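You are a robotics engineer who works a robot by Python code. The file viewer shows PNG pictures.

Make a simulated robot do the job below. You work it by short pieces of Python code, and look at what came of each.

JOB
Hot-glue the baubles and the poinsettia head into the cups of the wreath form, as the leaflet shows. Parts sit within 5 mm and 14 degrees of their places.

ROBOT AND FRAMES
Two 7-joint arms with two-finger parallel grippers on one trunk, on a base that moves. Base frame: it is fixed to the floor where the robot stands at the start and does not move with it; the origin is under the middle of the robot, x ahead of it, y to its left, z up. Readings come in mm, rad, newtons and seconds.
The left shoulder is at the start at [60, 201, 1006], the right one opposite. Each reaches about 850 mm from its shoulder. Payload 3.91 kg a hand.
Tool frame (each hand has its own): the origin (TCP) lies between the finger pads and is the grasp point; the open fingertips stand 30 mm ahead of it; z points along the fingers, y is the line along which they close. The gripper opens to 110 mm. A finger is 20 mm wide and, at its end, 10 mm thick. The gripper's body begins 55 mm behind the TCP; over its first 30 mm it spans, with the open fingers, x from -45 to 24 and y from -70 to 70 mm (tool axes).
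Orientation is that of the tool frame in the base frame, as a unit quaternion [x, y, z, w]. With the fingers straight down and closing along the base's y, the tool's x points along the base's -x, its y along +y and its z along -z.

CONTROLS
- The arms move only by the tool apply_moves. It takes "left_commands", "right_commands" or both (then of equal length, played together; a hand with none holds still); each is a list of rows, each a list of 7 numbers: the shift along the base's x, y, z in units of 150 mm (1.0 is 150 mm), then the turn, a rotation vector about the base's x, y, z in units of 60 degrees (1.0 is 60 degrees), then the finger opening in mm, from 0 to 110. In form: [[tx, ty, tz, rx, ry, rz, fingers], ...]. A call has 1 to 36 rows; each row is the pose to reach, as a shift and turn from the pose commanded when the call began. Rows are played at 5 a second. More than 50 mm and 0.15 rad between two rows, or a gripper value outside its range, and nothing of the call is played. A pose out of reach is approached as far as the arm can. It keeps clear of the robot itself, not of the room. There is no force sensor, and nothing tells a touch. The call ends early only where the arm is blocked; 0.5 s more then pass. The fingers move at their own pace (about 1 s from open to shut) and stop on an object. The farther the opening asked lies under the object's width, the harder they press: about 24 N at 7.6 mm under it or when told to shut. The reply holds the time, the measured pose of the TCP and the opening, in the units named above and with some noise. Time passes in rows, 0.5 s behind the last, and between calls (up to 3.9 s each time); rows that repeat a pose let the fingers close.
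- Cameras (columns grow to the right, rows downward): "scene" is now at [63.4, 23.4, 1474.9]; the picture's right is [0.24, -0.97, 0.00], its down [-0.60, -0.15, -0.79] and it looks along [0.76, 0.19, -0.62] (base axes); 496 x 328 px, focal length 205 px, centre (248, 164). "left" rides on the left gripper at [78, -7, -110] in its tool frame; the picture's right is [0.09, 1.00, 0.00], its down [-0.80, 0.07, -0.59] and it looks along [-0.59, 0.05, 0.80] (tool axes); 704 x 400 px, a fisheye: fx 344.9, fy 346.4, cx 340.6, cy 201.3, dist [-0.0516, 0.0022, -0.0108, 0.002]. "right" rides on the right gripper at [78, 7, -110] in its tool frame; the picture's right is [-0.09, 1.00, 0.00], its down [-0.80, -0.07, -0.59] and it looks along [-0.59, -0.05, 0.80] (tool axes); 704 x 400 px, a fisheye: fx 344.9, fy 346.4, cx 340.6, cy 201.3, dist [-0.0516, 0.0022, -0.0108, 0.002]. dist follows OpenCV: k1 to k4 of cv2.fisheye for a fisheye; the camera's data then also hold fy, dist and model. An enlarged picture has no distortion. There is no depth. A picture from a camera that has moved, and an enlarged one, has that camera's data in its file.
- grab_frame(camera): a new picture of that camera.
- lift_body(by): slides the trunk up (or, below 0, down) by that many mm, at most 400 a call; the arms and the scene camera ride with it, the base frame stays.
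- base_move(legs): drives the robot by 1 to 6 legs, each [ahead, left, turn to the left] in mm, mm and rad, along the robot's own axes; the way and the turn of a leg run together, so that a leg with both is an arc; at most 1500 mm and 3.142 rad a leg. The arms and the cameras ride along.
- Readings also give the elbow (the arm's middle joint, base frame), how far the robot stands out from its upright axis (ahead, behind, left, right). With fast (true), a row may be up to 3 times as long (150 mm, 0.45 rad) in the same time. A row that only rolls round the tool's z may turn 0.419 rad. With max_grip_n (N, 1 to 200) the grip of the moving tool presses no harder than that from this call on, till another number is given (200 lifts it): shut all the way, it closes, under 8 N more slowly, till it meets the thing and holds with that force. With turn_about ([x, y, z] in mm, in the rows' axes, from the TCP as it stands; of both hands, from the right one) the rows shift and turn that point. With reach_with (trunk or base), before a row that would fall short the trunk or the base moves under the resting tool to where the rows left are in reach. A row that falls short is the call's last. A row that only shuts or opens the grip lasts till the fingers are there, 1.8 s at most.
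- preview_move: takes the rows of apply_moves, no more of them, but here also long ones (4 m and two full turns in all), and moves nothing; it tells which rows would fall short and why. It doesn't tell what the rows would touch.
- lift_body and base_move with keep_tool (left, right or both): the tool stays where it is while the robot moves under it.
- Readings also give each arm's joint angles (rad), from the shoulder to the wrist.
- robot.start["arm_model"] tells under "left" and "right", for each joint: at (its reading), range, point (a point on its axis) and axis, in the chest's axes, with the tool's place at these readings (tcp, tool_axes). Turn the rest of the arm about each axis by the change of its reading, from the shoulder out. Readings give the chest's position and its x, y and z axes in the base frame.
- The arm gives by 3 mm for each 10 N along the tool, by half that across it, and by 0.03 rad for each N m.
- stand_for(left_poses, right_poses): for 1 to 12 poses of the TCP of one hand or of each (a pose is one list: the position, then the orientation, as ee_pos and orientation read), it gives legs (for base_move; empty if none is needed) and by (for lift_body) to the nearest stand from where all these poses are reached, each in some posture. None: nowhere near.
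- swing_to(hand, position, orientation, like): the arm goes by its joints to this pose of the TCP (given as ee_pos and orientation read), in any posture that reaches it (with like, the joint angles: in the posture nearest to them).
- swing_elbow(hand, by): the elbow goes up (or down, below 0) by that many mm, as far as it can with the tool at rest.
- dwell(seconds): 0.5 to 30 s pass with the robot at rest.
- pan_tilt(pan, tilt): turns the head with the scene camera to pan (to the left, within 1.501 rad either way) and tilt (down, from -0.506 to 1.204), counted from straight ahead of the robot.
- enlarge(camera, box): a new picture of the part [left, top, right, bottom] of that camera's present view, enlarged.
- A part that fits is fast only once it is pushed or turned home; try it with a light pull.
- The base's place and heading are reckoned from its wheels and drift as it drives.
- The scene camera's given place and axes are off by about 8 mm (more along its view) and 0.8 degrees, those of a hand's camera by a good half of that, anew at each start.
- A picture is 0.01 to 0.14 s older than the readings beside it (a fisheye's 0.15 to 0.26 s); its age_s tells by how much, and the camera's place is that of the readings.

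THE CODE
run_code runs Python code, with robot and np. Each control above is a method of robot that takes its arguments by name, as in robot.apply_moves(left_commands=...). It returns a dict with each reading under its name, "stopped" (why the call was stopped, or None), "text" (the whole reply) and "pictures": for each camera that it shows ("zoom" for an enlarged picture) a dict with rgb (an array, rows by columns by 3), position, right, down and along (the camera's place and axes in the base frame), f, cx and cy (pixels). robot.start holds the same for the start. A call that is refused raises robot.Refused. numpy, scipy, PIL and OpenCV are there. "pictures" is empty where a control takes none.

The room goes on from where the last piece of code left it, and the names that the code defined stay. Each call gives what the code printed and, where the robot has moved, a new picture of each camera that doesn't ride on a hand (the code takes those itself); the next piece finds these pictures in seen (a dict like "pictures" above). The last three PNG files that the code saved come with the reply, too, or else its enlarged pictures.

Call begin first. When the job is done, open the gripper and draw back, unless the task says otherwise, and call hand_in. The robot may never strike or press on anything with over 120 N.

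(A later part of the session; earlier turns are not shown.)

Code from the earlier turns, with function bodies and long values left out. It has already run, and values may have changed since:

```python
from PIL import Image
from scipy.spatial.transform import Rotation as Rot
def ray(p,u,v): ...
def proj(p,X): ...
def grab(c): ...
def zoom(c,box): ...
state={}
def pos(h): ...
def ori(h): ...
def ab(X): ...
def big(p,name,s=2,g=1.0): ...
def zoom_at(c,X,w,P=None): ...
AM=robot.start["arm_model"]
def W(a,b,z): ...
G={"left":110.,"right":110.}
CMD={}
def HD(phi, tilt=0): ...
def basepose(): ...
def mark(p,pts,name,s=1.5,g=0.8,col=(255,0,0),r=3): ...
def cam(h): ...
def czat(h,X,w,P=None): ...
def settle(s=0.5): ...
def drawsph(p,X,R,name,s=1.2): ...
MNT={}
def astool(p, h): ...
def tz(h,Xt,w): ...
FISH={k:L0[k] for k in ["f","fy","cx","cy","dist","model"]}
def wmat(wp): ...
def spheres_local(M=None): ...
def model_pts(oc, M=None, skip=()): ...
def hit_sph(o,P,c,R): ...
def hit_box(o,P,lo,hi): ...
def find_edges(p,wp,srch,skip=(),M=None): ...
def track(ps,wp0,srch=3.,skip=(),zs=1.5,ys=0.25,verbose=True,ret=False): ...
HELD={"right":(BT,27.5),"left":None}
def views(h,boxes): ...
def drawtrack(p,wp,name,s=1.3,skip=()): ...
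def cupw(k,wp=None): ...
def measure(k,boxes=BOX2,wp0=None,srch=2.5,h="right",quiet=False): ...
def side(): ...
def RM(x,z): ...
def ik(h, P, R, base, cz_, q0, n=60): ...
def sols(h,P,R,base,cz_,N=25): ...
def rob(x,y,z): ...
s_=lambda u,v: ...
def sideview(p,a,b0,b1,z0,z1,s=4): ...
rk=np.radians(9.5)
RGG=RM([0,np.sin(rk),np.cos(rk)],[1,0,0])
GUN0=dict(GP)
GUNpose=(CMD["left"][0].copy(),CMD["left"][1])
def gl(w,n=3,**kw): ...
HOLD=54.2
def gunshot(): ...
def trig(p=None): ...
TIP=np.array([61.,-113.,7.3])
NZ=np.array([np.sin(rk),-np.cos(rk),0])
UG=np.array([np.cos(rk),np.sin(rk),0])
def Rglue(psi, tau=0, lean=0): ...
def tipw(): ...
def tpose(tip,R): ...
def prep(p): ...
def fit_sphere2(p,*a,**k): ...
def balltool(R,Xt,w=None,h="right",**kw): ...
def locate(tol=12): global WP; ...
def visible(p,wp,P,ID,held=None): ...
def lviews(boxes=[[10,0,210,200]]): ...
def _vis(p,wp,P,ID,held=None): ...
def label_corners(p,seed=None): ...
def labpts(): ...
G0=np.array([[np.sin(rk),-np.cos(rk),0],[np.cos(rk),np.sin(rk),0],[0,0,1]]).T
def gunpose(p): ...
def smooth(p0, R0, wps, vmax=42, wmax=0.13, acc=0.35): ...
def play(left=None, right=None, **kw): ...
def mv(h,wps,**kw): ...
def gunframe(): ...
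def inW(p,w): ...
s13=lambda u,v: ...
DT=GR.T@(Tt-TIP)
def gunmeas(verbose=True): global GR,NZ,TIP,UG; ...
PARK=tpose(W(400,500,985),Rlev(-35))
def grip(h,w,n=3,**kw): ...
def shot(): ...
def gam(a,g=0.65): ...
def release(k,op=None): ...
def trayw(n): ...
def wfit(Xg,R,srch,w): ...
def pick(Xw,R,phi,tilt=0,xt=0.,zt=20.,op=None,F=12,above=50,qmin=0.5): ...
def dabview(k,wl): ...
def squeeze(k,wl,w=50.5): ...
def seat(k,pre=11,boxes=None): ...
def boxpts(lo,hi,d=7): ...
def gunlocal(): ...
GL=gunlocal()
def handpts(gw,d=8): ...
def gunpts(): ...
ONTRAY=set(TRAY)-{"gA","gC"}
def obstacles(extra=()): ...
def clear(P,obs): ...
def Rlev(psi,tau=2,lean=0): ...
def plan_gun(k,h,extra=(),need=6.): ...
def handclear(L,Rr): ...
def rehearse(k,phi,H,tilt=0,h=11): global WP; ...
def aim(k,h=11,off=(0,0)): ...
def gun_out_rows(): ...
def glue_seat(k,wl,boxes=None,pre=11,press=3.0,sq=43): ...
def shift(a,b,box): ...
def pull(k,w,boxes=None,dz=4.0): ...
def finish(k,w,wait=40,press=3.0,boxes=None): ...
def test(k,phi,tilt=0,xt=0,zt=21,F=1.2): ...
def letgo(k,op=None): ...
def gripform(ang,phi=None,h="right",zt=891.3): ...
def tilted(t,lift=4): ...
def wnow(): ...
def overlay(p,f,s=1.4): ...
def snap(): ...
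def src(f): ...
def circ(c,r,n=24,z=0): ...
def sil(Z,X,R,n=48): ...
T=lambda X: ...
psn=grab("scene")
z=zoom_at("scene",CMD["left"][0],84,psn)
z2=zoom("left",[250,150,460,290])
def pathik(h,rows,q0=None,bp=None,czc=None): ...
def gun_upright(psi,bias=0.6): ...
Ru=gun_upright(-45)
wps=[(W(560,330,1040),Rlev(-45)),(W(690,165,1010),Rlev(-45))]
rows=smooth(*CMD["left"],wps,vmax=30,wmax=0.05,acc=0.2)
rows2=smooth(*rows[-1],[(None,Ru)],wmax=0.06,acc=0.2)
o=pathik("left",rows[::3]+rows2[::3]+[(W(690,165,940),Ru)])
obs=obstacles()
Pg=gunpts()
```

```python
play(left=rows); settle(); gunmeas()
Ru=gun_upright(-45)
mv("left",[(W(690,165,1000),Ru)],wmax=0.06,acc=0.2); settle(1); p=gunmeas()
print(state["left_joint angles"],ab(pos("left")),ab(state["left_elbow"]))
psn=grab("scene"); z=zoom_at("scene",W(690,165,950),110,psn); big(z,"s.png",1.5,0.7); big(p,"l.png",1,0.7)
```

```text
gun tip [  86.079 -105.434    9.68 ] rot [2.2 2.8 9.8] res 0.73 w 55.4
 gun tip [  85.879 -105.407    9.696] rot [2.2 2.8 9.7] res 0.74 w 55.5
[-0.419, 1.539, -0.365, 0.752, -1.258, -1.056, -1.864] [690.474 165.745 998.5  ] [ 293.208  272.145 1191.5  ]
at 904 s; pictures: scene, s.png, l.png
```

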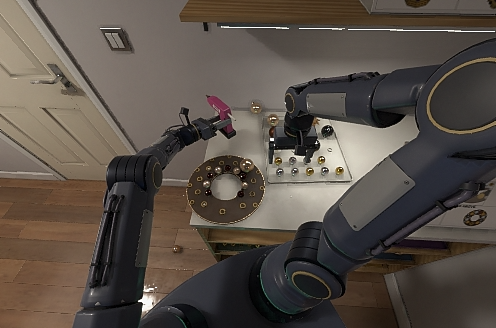

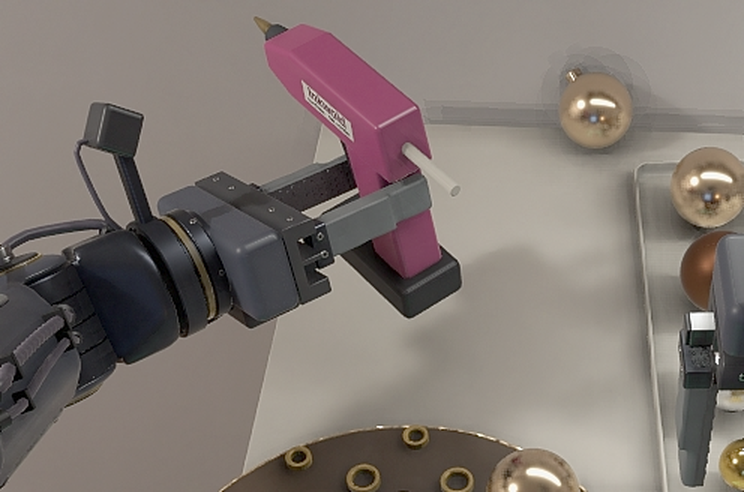

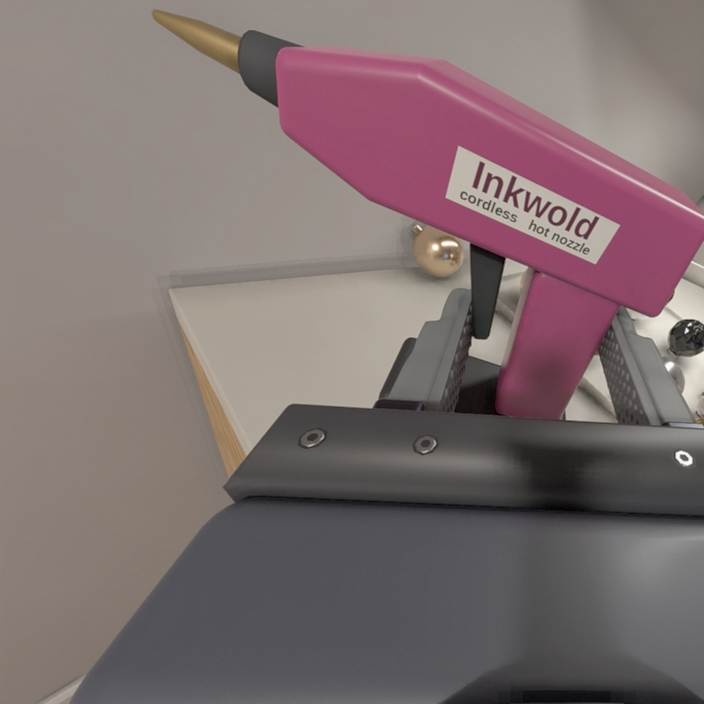

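```python
Ru=gun_upright(-45); zs=985.3-Ru.apply(TIP)[2]; print(zs)
mv("left",[(W(690,160,zs+8),Ru)],vmax=10,acc=0.25); settle(); gunmeas()
for dz in (4,2,0,-1.5):
    mv("left",[(W(690,160,zs+dz),Ru)],vmax=2); settle(); print(dz,(pos("left")-CMD["left"][0]).round(1)); p=gunmeas()
psn=grab("scene"); z=zoom_at("scene",W(690,165,920),84,psn); big(z,"s.png",1.7,0.7)
```

```text
939.2717445930008
 gun tip [  85.872 -105.409    9.688] rot [2.2 2.8 9.7] res 0.73 w 55.6
4 [-1.1  1.5  0.2]
 gun tip [  85.846 -105.411    9.769] rot [2.2 2.8 9.7] res 0.72 w 55.6
2 [0.7 3.  0.9]
 gun tip [  85.88  -105.412    9.638] rot [2.2 2.8 9.7] res 0.72 w 55.6
0 [-0.9  1.4  0.2]
 gun tip [  85.934 -105.401    9.484] rot [2.3 2.9 9.7] res 0.73 w 55.6
-1.5 [-0.7  1.4  1.4]
 gun tip [  85.99  -105.399    9.502] rot [2.3 2.9 9.7] res 0.75 w 55.6
at 912 s; pictures: scene, s.png
```

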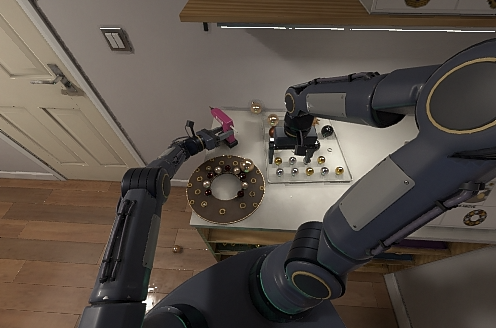

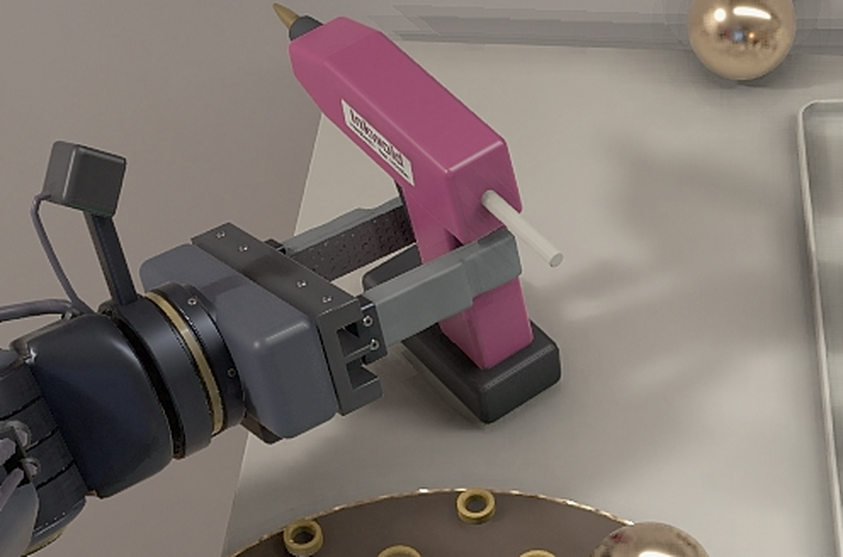

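```python
mv("left",[(W(690,160,zs-1.0),Ru)],vmax=2)
for g_ in (57.5,61,66,80):
    grip("left",g_,2); settle(0.5); p=gunmeas()
Rm=ori("left"); print("gun up in world",ab(Rm.apply(UG)).round(3),"nozzle",ab(Rm.apply(NZ)).round(3),"tip",ab(pos("left")+Rm.apply(TIP)))
GUNT=dict(tip=CMD["left"][0]+CMD["left"][1].apply(TIP),G=CMD["left"][1].as_matrix()@GR,pose=(CMD["left"][0].copy(),CMD["left"][1]),q=list(state["left_joint angles"]))
big(p,"l.png",1,0.7)
```

```text
gun tip [  85.876 -104.551    9.911] rot [2.9 1.8 9.9] res 0.67 w 57.9
 gun tip [  85.319 -103.648    9.532] rot [ 2.9  2.  10.1] res 0.70 w 61.4
 gun tip [  85.981 -103.248    9.071] rot [ 3.2  2.  10.2] res 0.71 w 66.4
 gun tip [  85.595 -103.674   10.278] rot [3.1 1.8 9.8] res 0.67 w 80.6
gun up in world [ 0.04  -0.056  0.998] nozzle [0.695 0.719 0.012] tip [793.329 235.33  985.099]
at 919 s; pictures: scene, l.png
```

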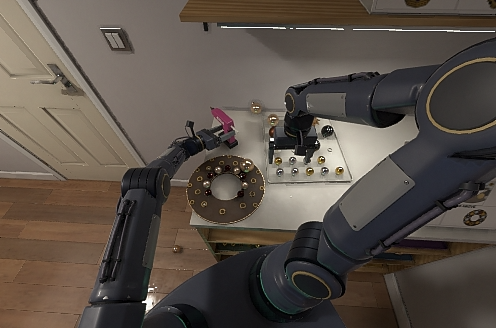

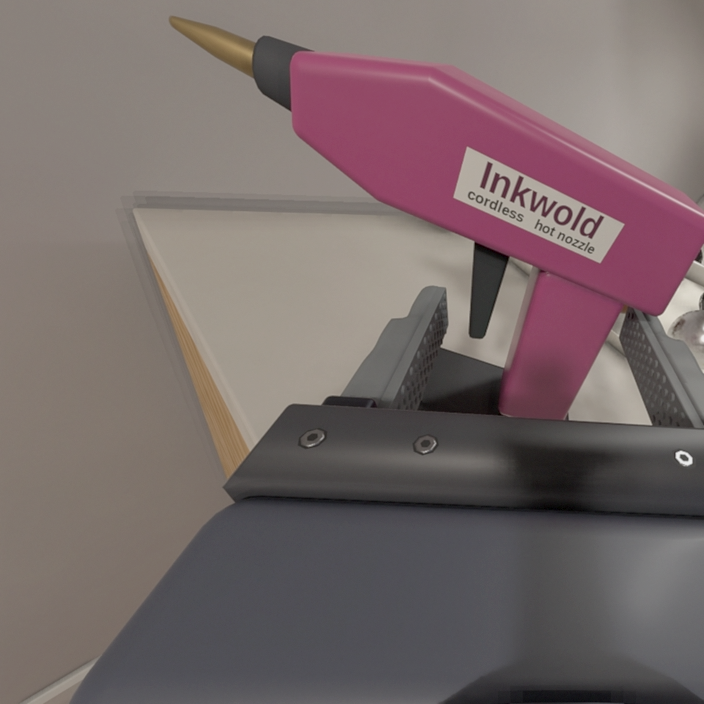

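```python
c=CMD["left"]; back=c[1].apply([0,0,-1.]); back[2]=0
mv("left",[(c[0]+back*65,None)],vmax=12); mv("left",[(c[0]+back*150+[0,0,110],None)],vmax=30); settle()
XB=W(909,35,887.5)
pl=cam("left"); zl=czat("left",XB,70,pl)
Rh=HD(0,40); tcp=XB-Rh.apply([0,0,110])
rows=smooth(*CMD["right"],[(W(640,-60,1075),HD(0,20)),(tcp,Rh)])
o=pathik("right",rows[::2]+[(XB-Rh.apply([0,0,22]),Rh)]); print(max(x[1] for x in o),min(x[3] for x in o),o[-1],o[-2])
big(zl,"l.png",1,0.7)
```

```text
0.0024036419563247292 0.579735147398051 (array([ 0.13 ,  1.342, -0.592,  0.615,  0.003,  0.469,  0.366]), np.float64(0.0024036419563247292), [array([ 168., -123., 1132.]), array([ 483.,  -15., 1190.]), array([ 763.,   35., 1061.])], np.float64(0.579735147398051)) (array([-0.081,  1.032, -0.645,  1.117, -0.03 ,  0.35 ,  0.371]), np.float64(0.0005430476557270541), [array([ 168., -123., 1132.]), array([ 437.,   -9., 1303.]), array([ 698.,   29., 1138.])], np.float64(1.0274192323998557))
at 923 s; pictures: scene, l.png
```

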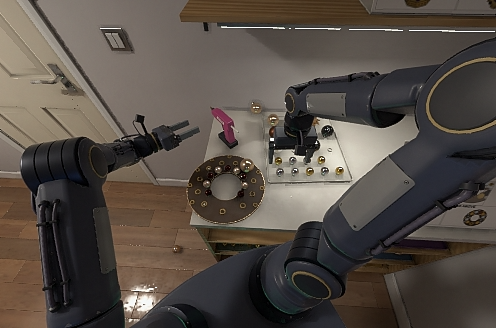

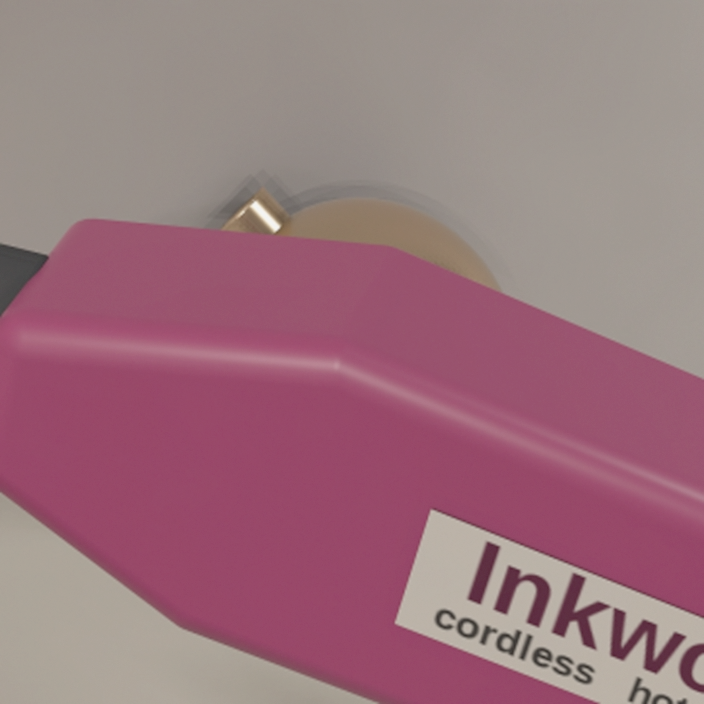

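```python
play(right=[(p,r,72) for p,r in rows]); settle()
X,Xs,q,Z=wfit(XB,27.5,12,130); print(ab(X),ab(Xs),q)
a=drawsph(Z,X,27.5,None,0.75); Image.fromarray(a).save("r.png"); Zb1=Z; Xb1=X
P=cam("right"); big(P,"l.png",2,0.75)
psn=grab("scene"); zs_=zoom_at("scene",XB,40,psn); big(zs_,"s.png",1.5,0.7)
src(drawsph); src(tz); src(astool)
```

```text
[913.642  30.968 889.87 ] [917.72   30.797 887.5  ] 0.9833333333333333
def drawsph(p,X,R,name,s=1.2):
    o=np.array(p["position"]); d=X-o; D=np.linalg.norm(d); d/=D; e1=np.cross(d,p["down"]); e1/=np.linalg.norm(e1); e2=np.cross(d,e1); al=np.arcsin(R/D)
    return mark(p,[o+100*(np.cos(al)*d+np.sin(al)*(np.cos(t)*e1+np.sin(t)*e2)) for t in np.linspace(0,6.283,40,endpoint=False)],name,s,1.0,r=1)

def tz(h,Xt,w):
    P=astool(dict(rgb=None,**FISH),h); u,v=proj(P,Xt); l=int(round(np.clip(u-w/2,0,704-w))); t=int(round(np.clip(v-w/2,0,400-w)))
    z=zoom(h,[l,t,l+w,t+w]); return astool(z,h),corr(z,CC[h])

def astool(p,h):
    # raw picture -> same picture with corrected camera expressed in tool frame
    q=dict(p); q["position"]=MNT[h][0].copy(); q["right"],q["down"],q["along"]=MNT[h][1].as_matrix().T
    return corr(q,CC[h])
at 927 s; pictures: scene, r.png, l.png, s.png
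```

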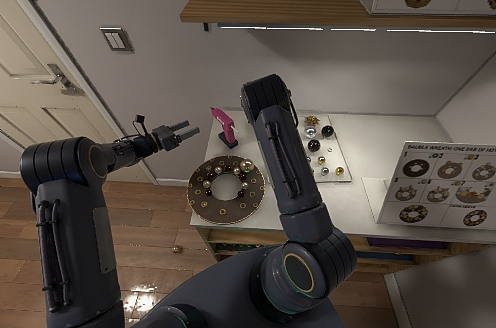

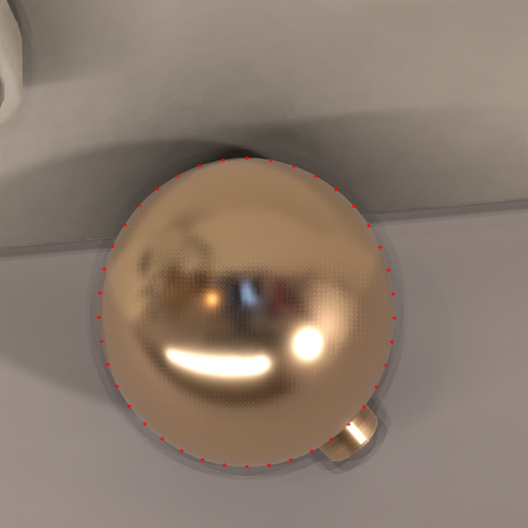

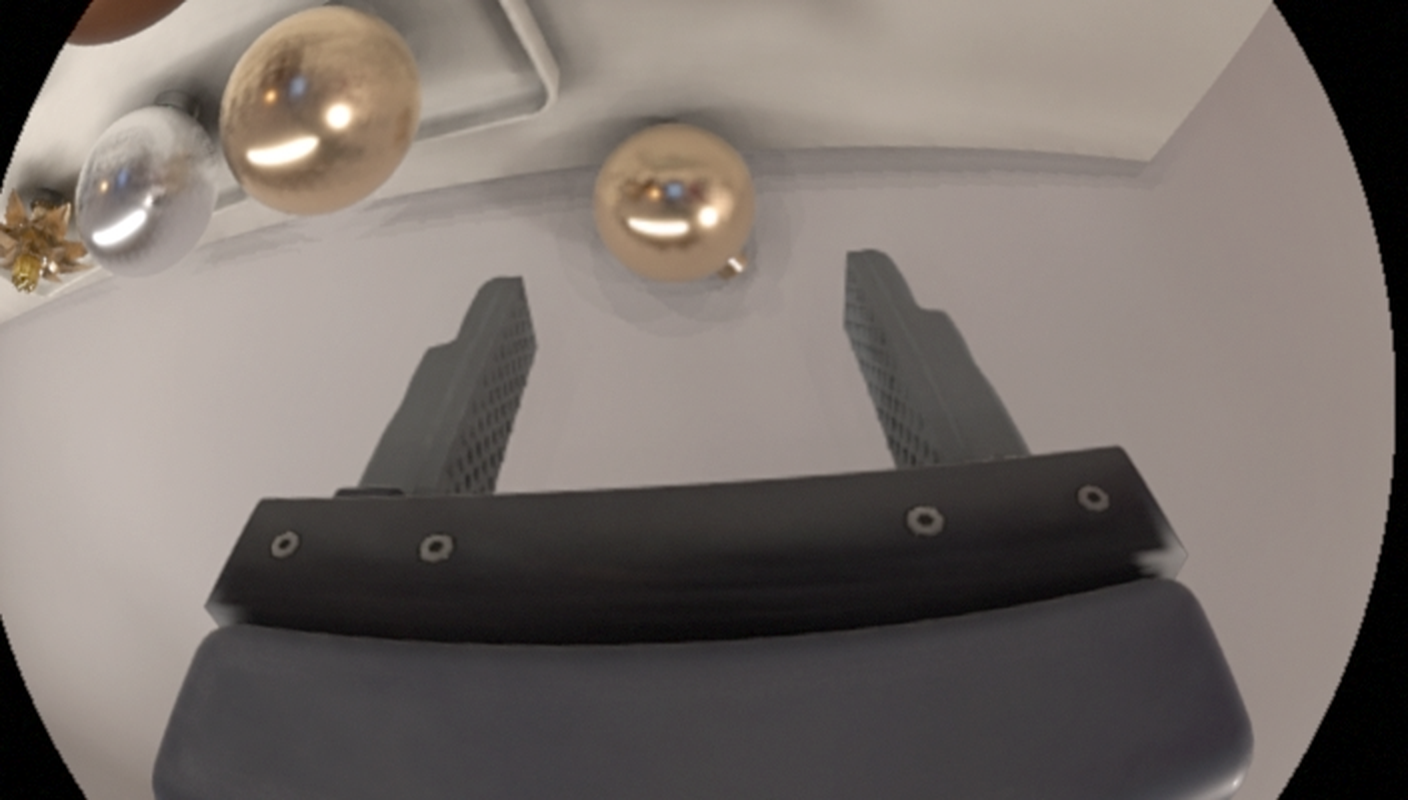

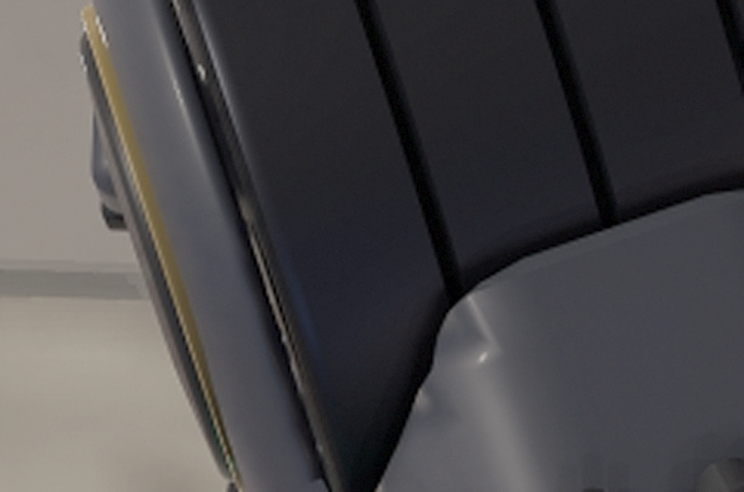

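```python
def pick_ax(h,Xw,R,Rh,zt=22.,op=None,F=12,zknown=True,steps=(55,22),out=None):
    """approach along tool z from where the hand is; servo on the ball in the hand camera"""
    op=op or 2*R+11; want=np.array([0,0,zt]); HELD[h]=None; Xs=np.array(Xw,float); z0=Xs[2]
    def see(Xs,srch):
        Xt=CMD[h][1].inv().apply(Xs-CMD[h][0]); D=np.linalg.norm(Xt-MNT[h][0]); w=int(min(260,R/D*345*2*1.75)); u,v=proj(astool(dict(rgb=None,**FISH),h),Xt); l,t=int(np.clip(u-w/2,0,704-w)),int(np.clip(v-w/2,0,400-w))
        Z=views(h,[[l,t,l+w,t+w]])[0]; X,_,q=fit_sphere2(Z,Xs,R,srch=srch,freeR=True); o=Z["position"]
        Xz=o+(X-o)*(z0-o[2])/(X[2]-o[2]) if zknown else X
        return X,Xz,q,Z
    for s in steps:
        play(**{h:[(p,r,op) for p,r in smooth(*CMD[h],[(Xs-Rh.apply(want+[0,0,s]),Rh)],vmax=22)]}); settle()
        X,Xz,q,Z=see(Xs,6); print(" hover",ab(X),ab(Xz),round(q,2))
        if q<0.5 or np.linalg.norm(X-Xs)>12: drawsph(Z,X,R,"err.png"); raise RuntimeError("bad fit")
        Xs=(X+Xz)/2
    mv(h,[(Xs-Rh.apply(want),None)],vmax=10)
    for it in range(3):
        settle(); X,Xz,q,Z=see(Xs,3); Xs=(X+Xz)/2; d=Z["Rm"].inv().apply(Xs-CMD[h][0])-want; print(" at",ab(X),d,round(q,2))
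        if abs(d[1])<0.7 and abs(d[0])<1.5 and abs(d[2])<2.5: break
        mv(h,[(CMD[h][0]+Z["Rm"].apply(d),None)])
    grip(h,2*R+4,2,max_grip_n=F); gw=grip(h,2*R-10,4); print(" grip",gw); return Z,X
Rh=HD(-5,40)
Z,X=pick_ax("right",W(915,31,888.5),27.5,Rh)
c=CMD["right"][0]; mv("right",[(c+W(-6,0,8),None)],vmax=4); mv("right",[(c+W(-70,0,130),None)],vmax=25); settle()
Xt,q,Zt=balltool(27.5,np.array([0,0,22.])); print(Xt,q,state["right_grip_width"]); HELD["right"]=(Xt,27.5)
drawsph(Zt,Xt,27.5,"r.png",1.2)
pl=cam("left"); Xw=CMD["right"][0]+CMD["right"][1].apply(Xt); zl=czat("left",Xw,80,pl); big(zl,"l.png",1,0.7)
```

```text
hover [913.82   30.327 889.419] [915.525  30.131 888.5  ] 0.98
 hover [914.048  30.729 888.183] [913.358  30.805 888.5  ] 0.96
 at [913.262  30.413 888.562] [ 0.155 -0.475 -0.356] 0.91
 grip 54.8
[-0.029 -0.088 21.893] 1.0 54.8
at 939 s; pictures: scene, r.png, l.png
```

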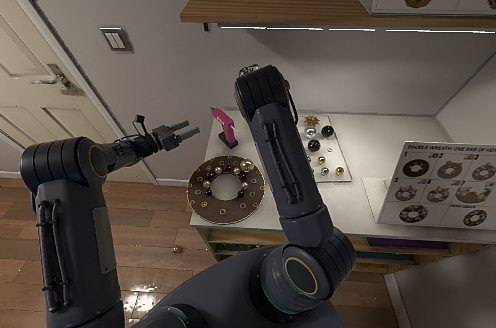

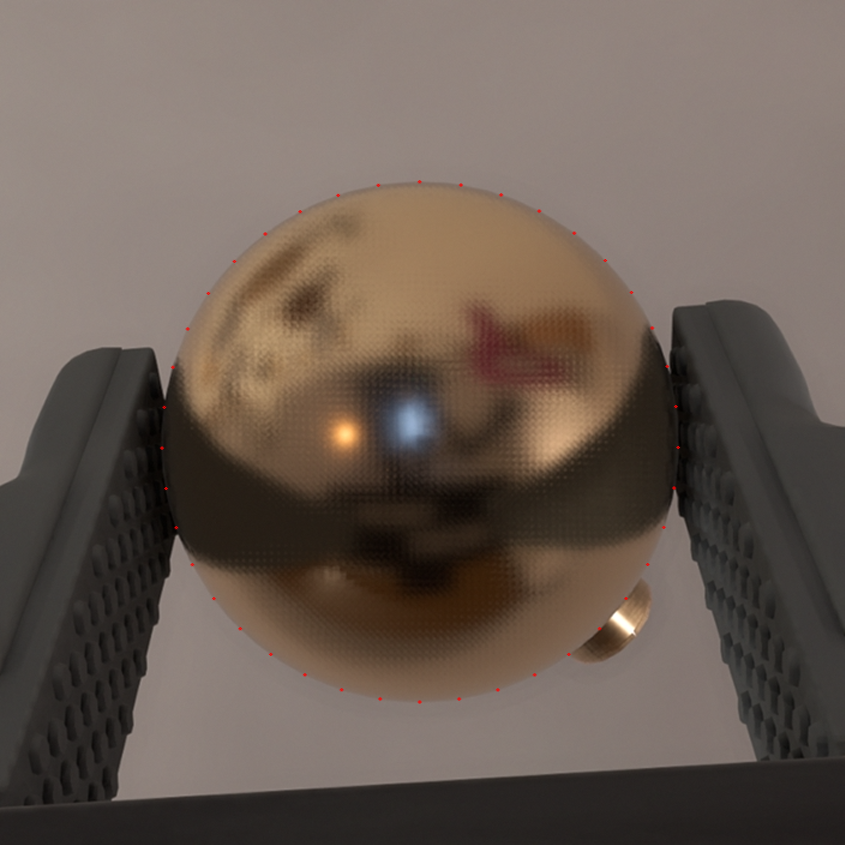

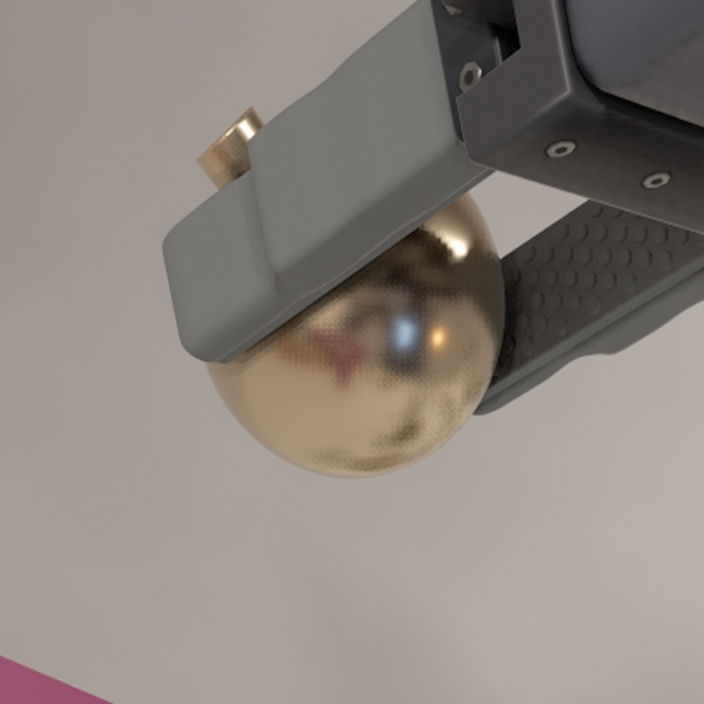

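```python
def neckplane(Z,X,uv):
    o,d=ray(Z,*uv); v=X-o; m=np.cross(v,d); m/=np.linalg.norm(m)
    b=d@v; disc=b*b-(v@v-35.5**2); s=np.sqrt(max(disc,0))
    return m,[(o+d*(b+k*s)-X)/np.linalg.norm(o+d*(b+k*s)-X) for k in (-1,1)]
def neckpts(X,n,L=35.5,r=6.5):
    u=np.cross(n,[0.3,0.5,0.8]); u/=np.linalg.norm(u); v=np.cross(n,u)
    return [X+n*l+r*(u*np.cos(t)+v*np.sin(t)) for l in (L,) for t in np.linspace(0,6.283,16,endpoint=False)]
Xl,_,ql=fit_sphere2(zl,Xw,27.5,srch=6,freeR=True); print(ab(Xl),ab(Xw),ql)
m1,c1=neckplane(zl,Xl,(224,134)); Rm=ori("right")
m2,c2=neckplane(Zt,Xt,(621/1.2,628/1.2)); m2=Rm.apply(m2)
n=np.cross(m1,m2); n/=np.linalg.norm(n); n*=np.sign(n[2]); print(ab(n),[ab(c) for c in c1],[ab(Rm.apply(c)) for c in c2])
NT=Rm.inv().apply(n); print("in tool",NT)
mark(zl,neckpts(Xl,n),"l.png",1,0.7,r=1); mark(Zt,neckpts(Xt,NT),"r.png",1,0.7,r=1)
print({k:ab(trayw(k)).round() for k in ["gA","gB","gC","gD","sA","sB","sC","cu","kA","kB"]}); print(sorted(ONTRAY))
```

```text
[ 841.622   34.816 1018.46 ] [ 843.649   30.683 1018.442] 0.6
[0.675 0.569 0.469] [array([0.413, 0.757, 0.507]), array([0.884, 0.288, 0.368])] [array([-0.435,  0.55 ,  0.713]), array([0.679, 0.568, 0.466])]
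in tool [-0.777  0.629  0.04 ]
{'gA': array([ 668., -153.,  900.]), 'gB': array([ 684., -313.,  900.]), 'gC': array([ 753., -145.,  900.]), 'gD': array([830., -56., 900.]), 'sA': array([660., -73., 900.]), 'sB': array([ 761., -225.,  900.]), 'sC': array([ 839., -137.,  900.]), 'cu': array([745., -64., 900.]), 'kA': array([ 676., -233.,  900.]), 'kB': array([ 769., -305.,  900.])}
['cu', 'gD', 'kA', 'kB', 'sA', 'sB', 'sC', 'sg1', 'sg2', 'sg3', 'sg4', 'ss1', 'ss2', 'ss3', 'ss4', 'ss5']
at 939 s; pictures: l.png, r.png
```

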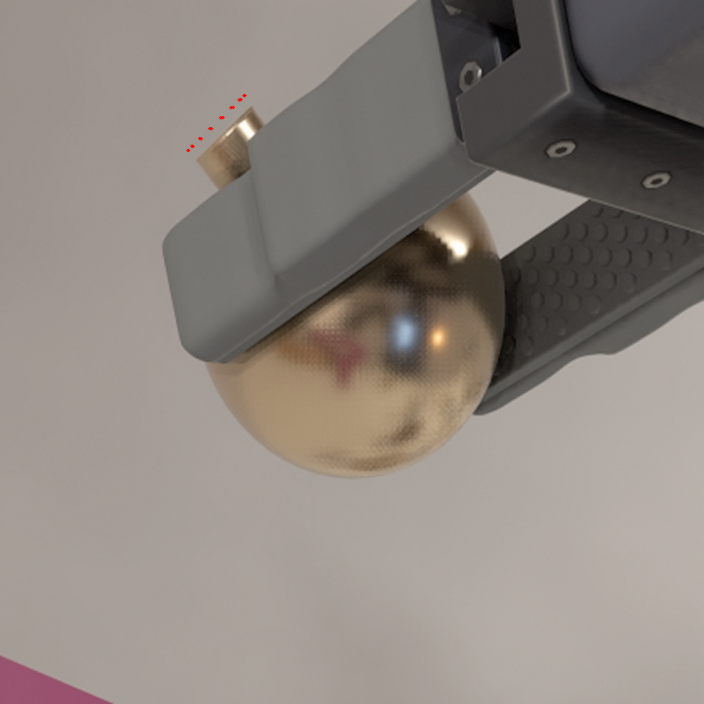

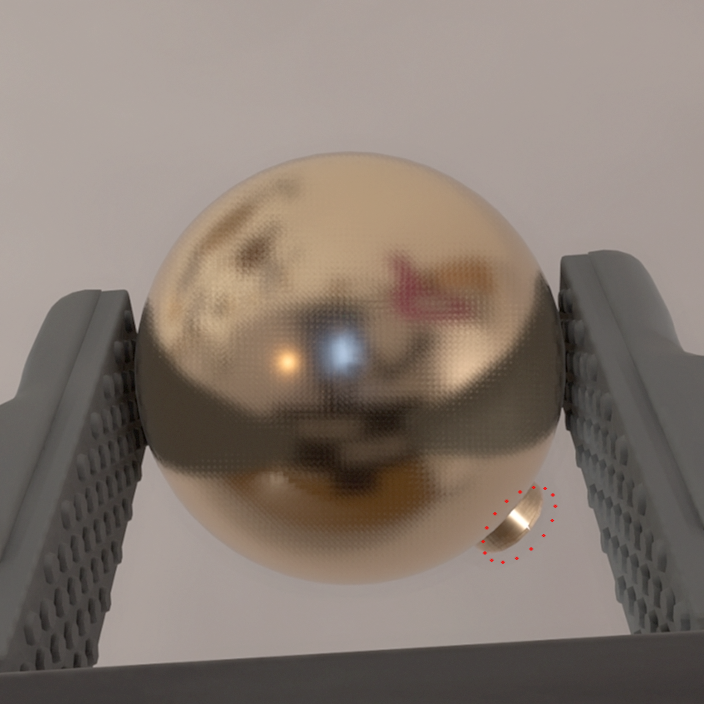

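```python
def R_lay(NT,hd,th):
    n=W(np.cos(np.radians(hd))*np.sin(np.radians(th)),np.sin(np.radians(hd))*np.sin(np.radians(th)),-np.cos(np.radians(th)))
    return Rot.align_vectors([n,[0,0,-1.]],[NT,[0,0,1.]],weights=[1e6,1])[0]
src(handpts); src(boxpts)
for spot,hd in (((410,-110),75),((410,-110),60),((430,-130),60),((420,-120),90)):
    Rl=R_lay(NT,hd,57); Xs=W(*spot,887.5); tcp=Xs-Rl.apply(Xt)
    rows=smooth(*CMD["right"],[(W(620,-60,1060),HD(10,10)),(tcp+[0,0,130],Rl),(tcp,None)],vmax=80,wmax=0.25,acc=1)
    Rp=HD(hd,52); t2=Xs-Rp.apply([0,0,22])
    r2=smooth(tcp,Rl,[(tcp+[0,0,130],None),(t2-Rp.apply([0,0,90])+[0,0,40],Rp),(t2,None),(t2+[0,0,130],None),(W(640,-140,1030),HD(5.4))],vmax=60,wmax=0.2,acc=1)
    o=pathik("right",rows+r2); i2=len(rows)+int(np.argmin([np.linalg.norm(r[0]-t2) for r in r2]))
    print(spot,hd,ab(Rl.apply([0,0,1])).round(2),"err %.1f margin %.2f"%(max(x[1] for x in o),min(x[3] for x in o)),o[len(rows)-1][0].round(2),o[len(rows)-1][2],o[i2][0].round(2),o[i2][2])
    print("   lowest hand pt",(Rl.apply(handpts(62,3))+tcp)[:,2].min(),(Rp.apply(handpts(66,3))+t2)[:,2].min())
```

```text
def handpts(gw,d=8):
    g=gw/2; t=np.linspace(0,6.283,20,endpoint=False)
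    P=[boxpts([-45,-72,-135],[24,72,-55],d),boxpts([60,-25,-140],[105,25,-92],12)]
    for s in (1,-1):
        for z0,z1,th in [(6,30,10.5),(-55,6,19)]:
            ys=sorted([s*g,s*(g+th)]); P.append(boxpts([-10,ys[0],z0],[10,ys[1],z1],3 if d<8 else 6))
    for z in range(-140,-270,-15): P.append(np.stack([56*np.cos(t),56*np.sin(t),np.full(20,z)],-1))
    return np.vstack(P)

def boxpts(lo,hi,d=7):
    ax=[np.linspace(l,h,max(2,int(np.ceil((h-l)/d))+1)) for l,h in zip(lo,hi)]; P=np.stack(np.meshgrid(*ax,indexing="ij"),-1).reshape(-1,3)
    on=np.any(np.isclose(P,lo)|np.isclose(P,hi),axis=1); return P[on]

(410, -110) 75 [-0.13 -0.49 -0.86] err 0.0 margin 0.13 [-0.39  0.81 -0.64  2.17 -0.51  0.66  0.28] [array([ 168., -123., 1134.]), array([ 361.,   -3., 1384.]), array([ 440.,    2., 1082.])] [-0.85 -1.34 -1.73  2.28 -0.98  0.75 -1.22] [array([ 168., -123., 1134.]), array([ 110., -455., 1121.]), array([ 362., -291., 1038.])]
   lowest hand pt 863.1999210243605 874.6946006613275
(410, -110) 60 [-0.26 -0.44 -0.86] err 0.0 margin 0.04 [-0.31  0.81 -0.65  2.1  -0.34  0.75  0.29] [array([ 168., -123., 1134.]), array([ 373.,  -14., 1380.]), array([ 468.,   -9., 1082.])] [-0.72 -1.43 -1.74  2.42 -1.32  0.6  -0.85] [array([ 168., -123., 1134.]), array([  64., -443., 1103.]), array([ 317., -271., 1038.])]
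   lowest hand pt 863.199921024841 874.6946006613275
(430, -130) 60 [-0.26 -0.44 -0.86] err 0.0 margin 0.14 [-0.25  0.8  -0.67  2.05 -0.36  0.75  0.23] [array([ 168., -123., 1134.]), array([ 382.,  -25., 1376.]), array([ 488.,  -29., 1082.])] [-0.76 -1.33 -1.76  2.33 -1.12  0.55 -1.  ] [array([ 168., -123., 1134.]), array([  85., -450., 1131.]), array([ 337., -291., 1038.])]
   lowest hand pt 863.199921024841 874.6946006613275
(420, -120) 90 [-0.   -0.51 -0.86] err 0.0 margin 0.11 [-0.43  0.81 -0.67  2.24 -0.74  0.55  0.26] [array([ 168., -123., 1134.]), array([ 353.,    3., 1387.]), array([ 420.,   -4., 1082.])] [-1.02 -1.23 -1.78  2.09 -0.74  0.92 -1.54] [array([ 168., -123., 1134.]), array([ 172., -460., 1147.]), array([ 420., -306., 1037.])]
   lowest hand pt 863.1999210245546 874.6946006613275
at 939 s; pictures: none, as the robot has not moved
```

```python
Rl=R_lay(NT,60,56); Xs=W(440,-110,887.5); tcp=Xs-Rl.apply(Xt)
rows=smooth(*CMD["right"],[(W(640,-70,1060),HD(10,10)),(tcp+[0,0,130],Rl),(tcp+[0,0,14],None)],vmax=36)
obs=obstacles(); H=handpts(62); print("clear",min(clear(r[1].apply(H)+r[0],obs) for r in rows))
play(right=rows); settle()
Xt2,q,Zt=balltool(27.5,Xt); print(Xt2,q); tcp=Xs-Rl.apply(Xt2)
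mv("right",[(tcp+[0,0,3],None)],vmax=5); mv("right",[(tcp+[0,0,-0.5],None)],vmax=1.5); settle(); print((pos("right")-CMD["right"][0]).round(1), balltool(27.5,Xt2)[:2])
grip("right",58.5,3); settle(1.5); Xt3,q,Zt=balltool(27.5,Xt2); print("after opening",Xt3,q); HELD["right"]=None
drawsph(Zt,Xt3,27.5,"r.png",1.0)
```

```text
clear 3.2671082343348417
[-0.083 -0.078 21.893] 0.975
[-1.1 -0.9  3.3] (array([-0.039, -0.106, 21.979]), 0.9666666666666667)
after opening [-5.774 -0.399 21.507] 0.5833333333333334
at 949 s; pictures: scene, r.png
```

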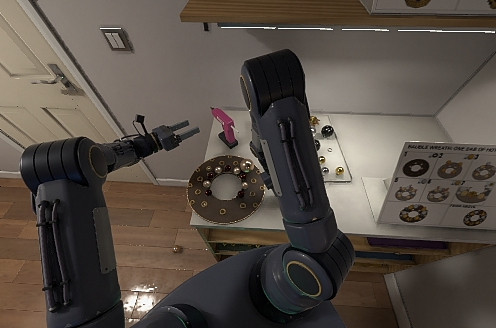

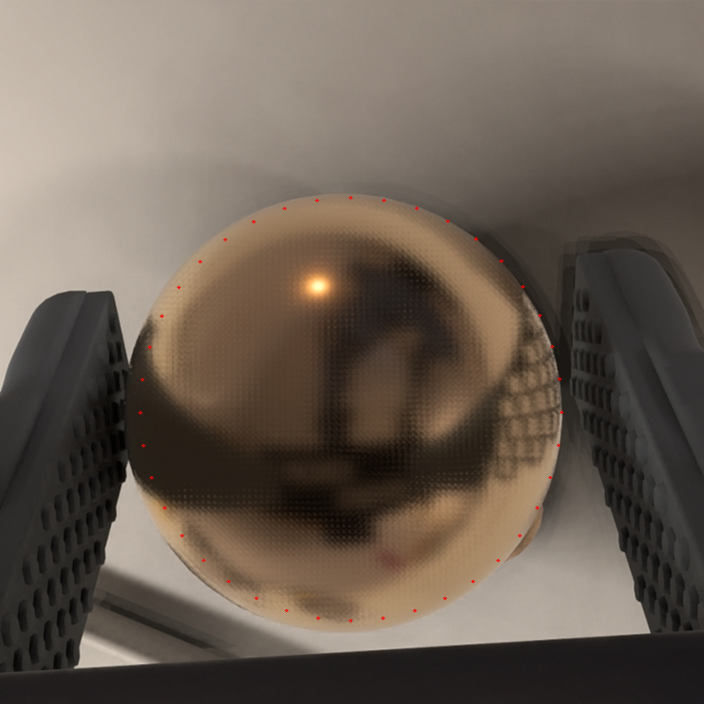

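```python
obsC,obsR=obstacles(); ds=[(np.min(np.linalg.norm((r[1].apply(H)+r[0])[:,None]-obsC[None],axis=2)-obsR,axis=0)) for r in rows]; ds=np.array(ds); i,j=np.unravel_index(ds.argmin(),ds.shape); print("closest",i,len(rows),ab(obsC[j]),obsR[j],ds[i,j])
c=CMD["right"]; 
play(right=[(c[0]+[0,0,1.5],c[1],62)]*2)
mv("right",[(c[0]+[0,0,1.5]-c[1].apply([0,0,1.])*14+[0,0,3],None)],vmax=4); grip("right",68,2)
mv("right",[(CMD["right"][0]+[0,0,110],None)],vmax=20)
Rp=HD(60,46); Xs=W(443,-104,887.5)
rows=smooth(*CMD["right"],[(Xs-Rp.apply([0,0,125])+[0,0,20],Rp)],vmax=30,wmax=0.11)
print("clear",min(clear(r[1].apply(handpts(68))+r[0],obs) for r in rows))
def prev(h,rows):
    p0,R0=CMD[h]; rr=[[float(x) for x in list((w[0]-p0)/150)+list((w[1]*R0.inv()).as_rotvec()/(np.pi/3))+[G[h]]] for w in rows]
    return robot.preview_move(**{h+"_commands":rr})["text"]
print(prev("right",rows+smooth(*rows[-1],[(Xs-Rp.apply([0,0,22]),None)])))
settle(); P=cam("right"); big(P,"r.png",2,0.75)
```

```text
closest 16 17 [465.748  52.329 881.554] 13.893307200339775 55.57891060961616
clear 99
every row is in reach
at 955 s; pictures: scene, r.png
```

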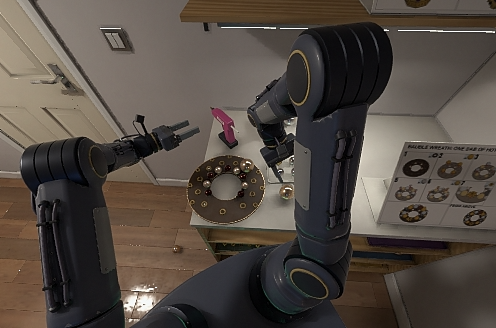

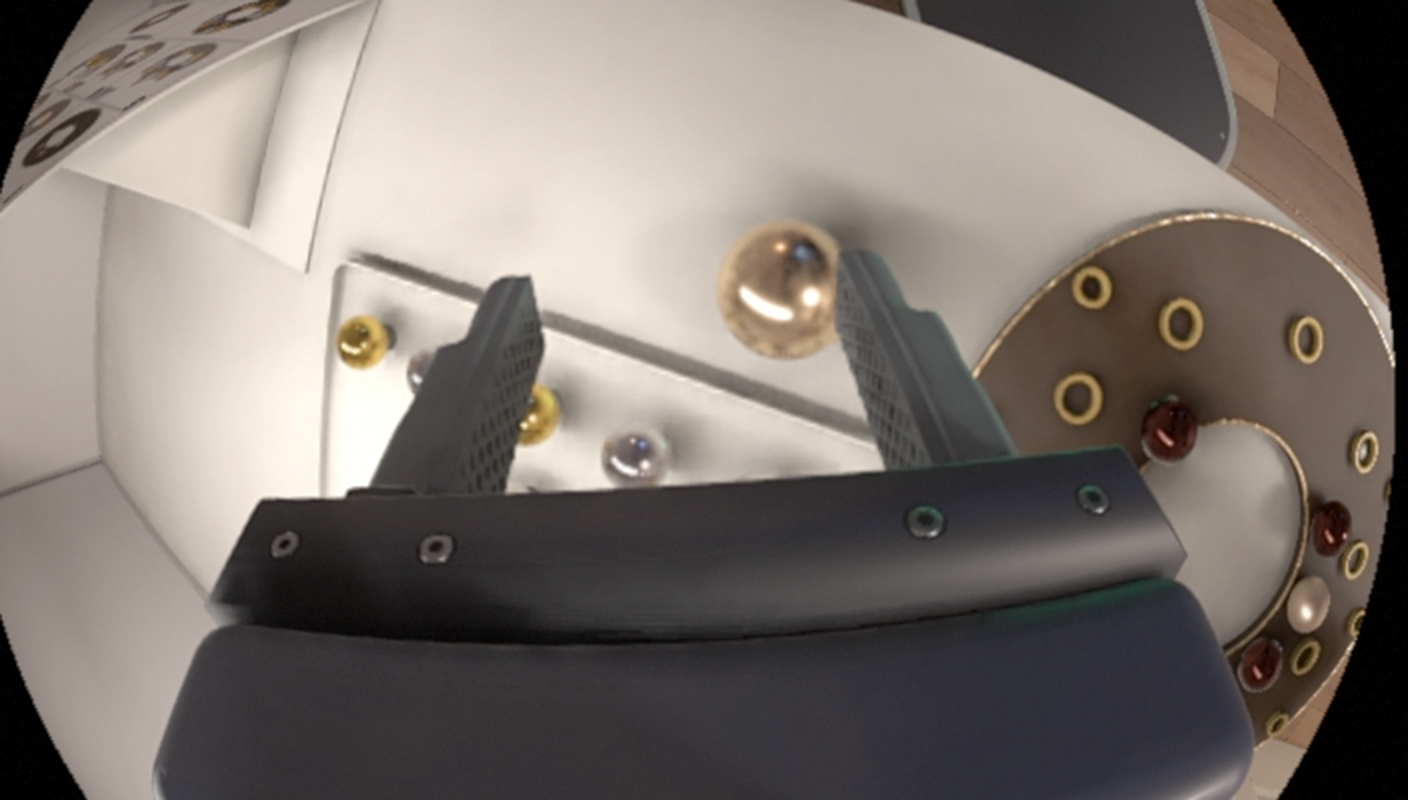

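```python
X,Xz,q,Z=wfit(Xs,27.5,10,150); print(ab(X),ab(Xz),q); Xs=(X+Xz)/2; Xs[2]=887.5
play(right=rows); settle(); print("elbow",ab(state["right_elbow"]),state["right_joint angles"])
```

```text
[ 444.677 -108.265  890.311] [ 445.031 -108.786  887.5  ] 0.8166666666666667
elbow [  45.187 -422.761 1227.   ] [-0.543, -1.077, -1.393, 2.374, -0.719, 0.724, -1.094]
at 959 s; pictures: scene, 1207_zoom.png
```

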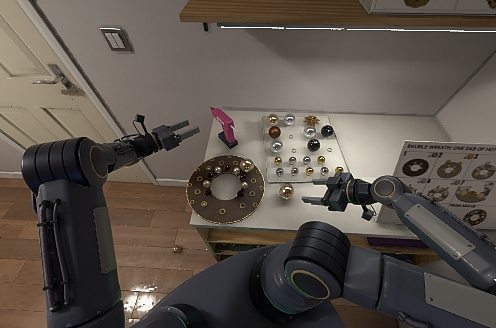

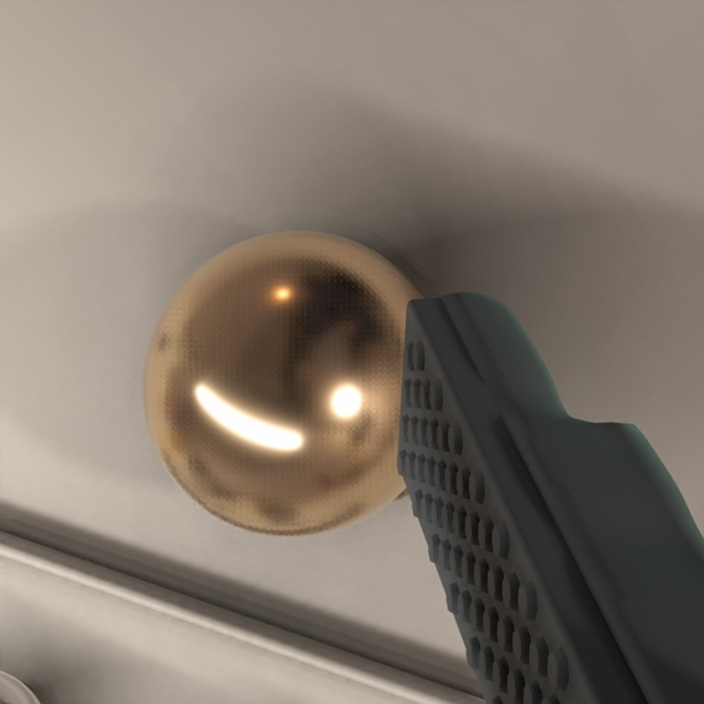

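```python
Z,X=pick_ax("right",Xs,27.5,Rp)
c=CMD["right"][0]; mv("right",[(c+[0,0,8],None)],vmax=4); mv("right",[(c+[0,0,110],None)],vmax=25)
mv("right",[(W(450,-20,1060),HD(5.4))],vmax=30,wmax=0.11); settle()
Xt,q,Zt=balltool(27.5,np.array([0,0,22.])); print(Xt,q,state["right_grip_width"],state["right_joint angles"]); HELD["right"]=(Xt,27.5)
# left camera looks at it from the side
def lookpose(h,X,Rh,d=230,px=(340,90)):
    P=astool(dict(rgb=None,**FISH),h); o,dd=ray(P,*px); return X-Rh.apply(o+dd*d)
Xw=CMD["right"][0]+CMD["right"][1].apply(Xt)
for psi in (-60,-80):
    Rh=Rglue(psi,-20,-90); t=lookpose("left",Xw,Rh,260); print(psi,ab(t),ab(t+Rh.apply(MNT["left"][0])),prev("left",smooth(*CMD["left"],[(t,Rh)])))
```

```text
hover [ 444.04  -111.048  888.447] [ 445.256 -109.057  887.5  ] 0.93
 hover [ 444.767 -110.103  887.88 ] [ 445.375 -109.104  887.5  ] 0.96
 at [ 444.343 -109.966  887.338] [ 0.977  0.325 -0.526] 0.97
 grip 54.7
[ 0.6   -0.116 20.557] 0.9333333333333333 54.7 [-0.656, 0.182, -0.735, 2.091, -0.291, 0.909, 0.541]
-60 [380.148  95.957 997.311] [ 332.635  217.808 1030.894] every row is in reach
-80 [424.044 112.644 997.311] [ 421.071  243.397 1030.894] every row is in reach
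at 973 s; pictures: scene, 1216_zoom.png, 1219_zoom.png, 1226_zoom.png
```

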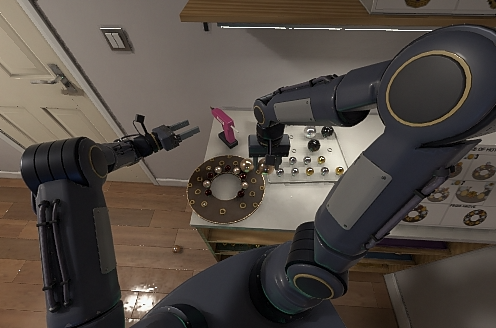

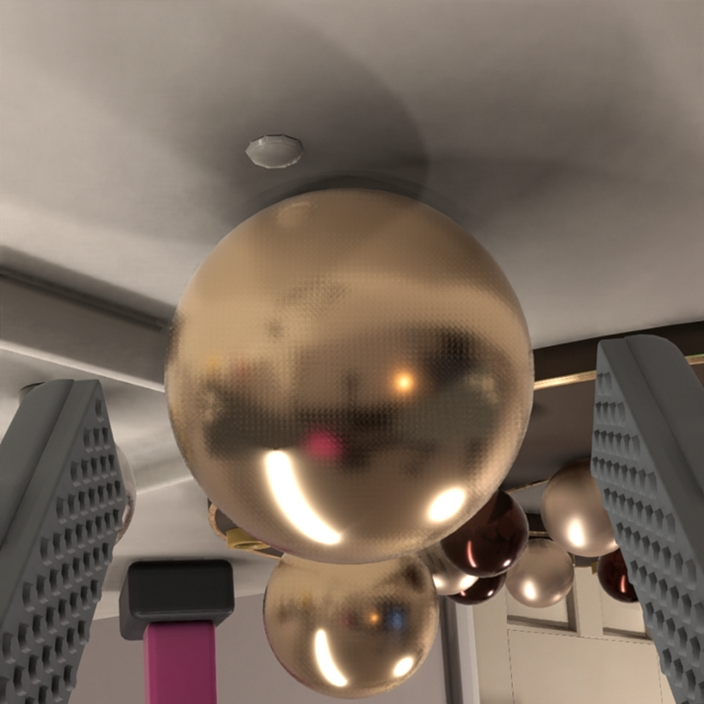

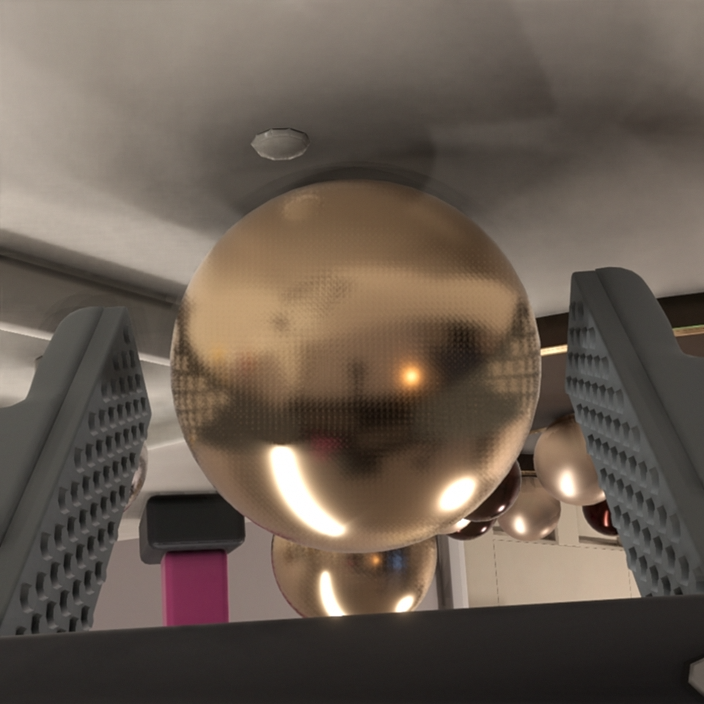

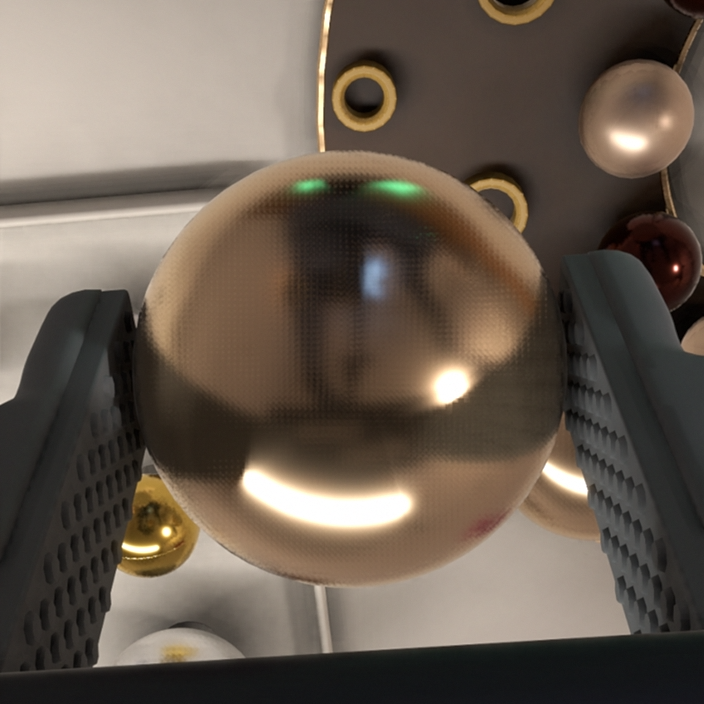

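```python
mv("right",[(W(480,-20,1130),HD(5.4))]); Xw=CMD["right"][0]+CMD["right"][1].apply(Xt)
Rh=Rglue(-75,-15,-90); t=lookpose("left",Xw,Rh,330,(340,70)); print(ab(t))
rows=smooth(*CMD["left"],[(W(500,300,1080),Rglue(-60,-10,-90)),(t,Rh)],vmax=35); print(prev("left",rows)); play(left=rows); settle()
def neckview():
    Xw=CMD["right"][0]+CMD["right"][1].apply(HELD["right"][0]); z=czat("left",Xw+[0,0,-6],96); X,_,q=fit_sphere2(z,Xw,HELD["right"][1],srch=7,freeR=True); return z,X,ori("right"),q
v1=neckview(); mv("right",[(None,HD(-50))]); settle(); v2=neckview()
Image.fromarray(np.hstack([mark(v[0],sil(v[0],v[1],27.5)+neckpts(v[1],v[2].apply([0,0,1.]),33.5,6),None,1,0.7,r=1) for v in (v1,v2)])).save("l.png"); print(v1[3],v2[3])
```

```text
[ 424.443  181.31  1064.143]
every row is in reach
0.8583333333333333 0.8583333333333333
at 980 s; pictures: scene, l.png
```

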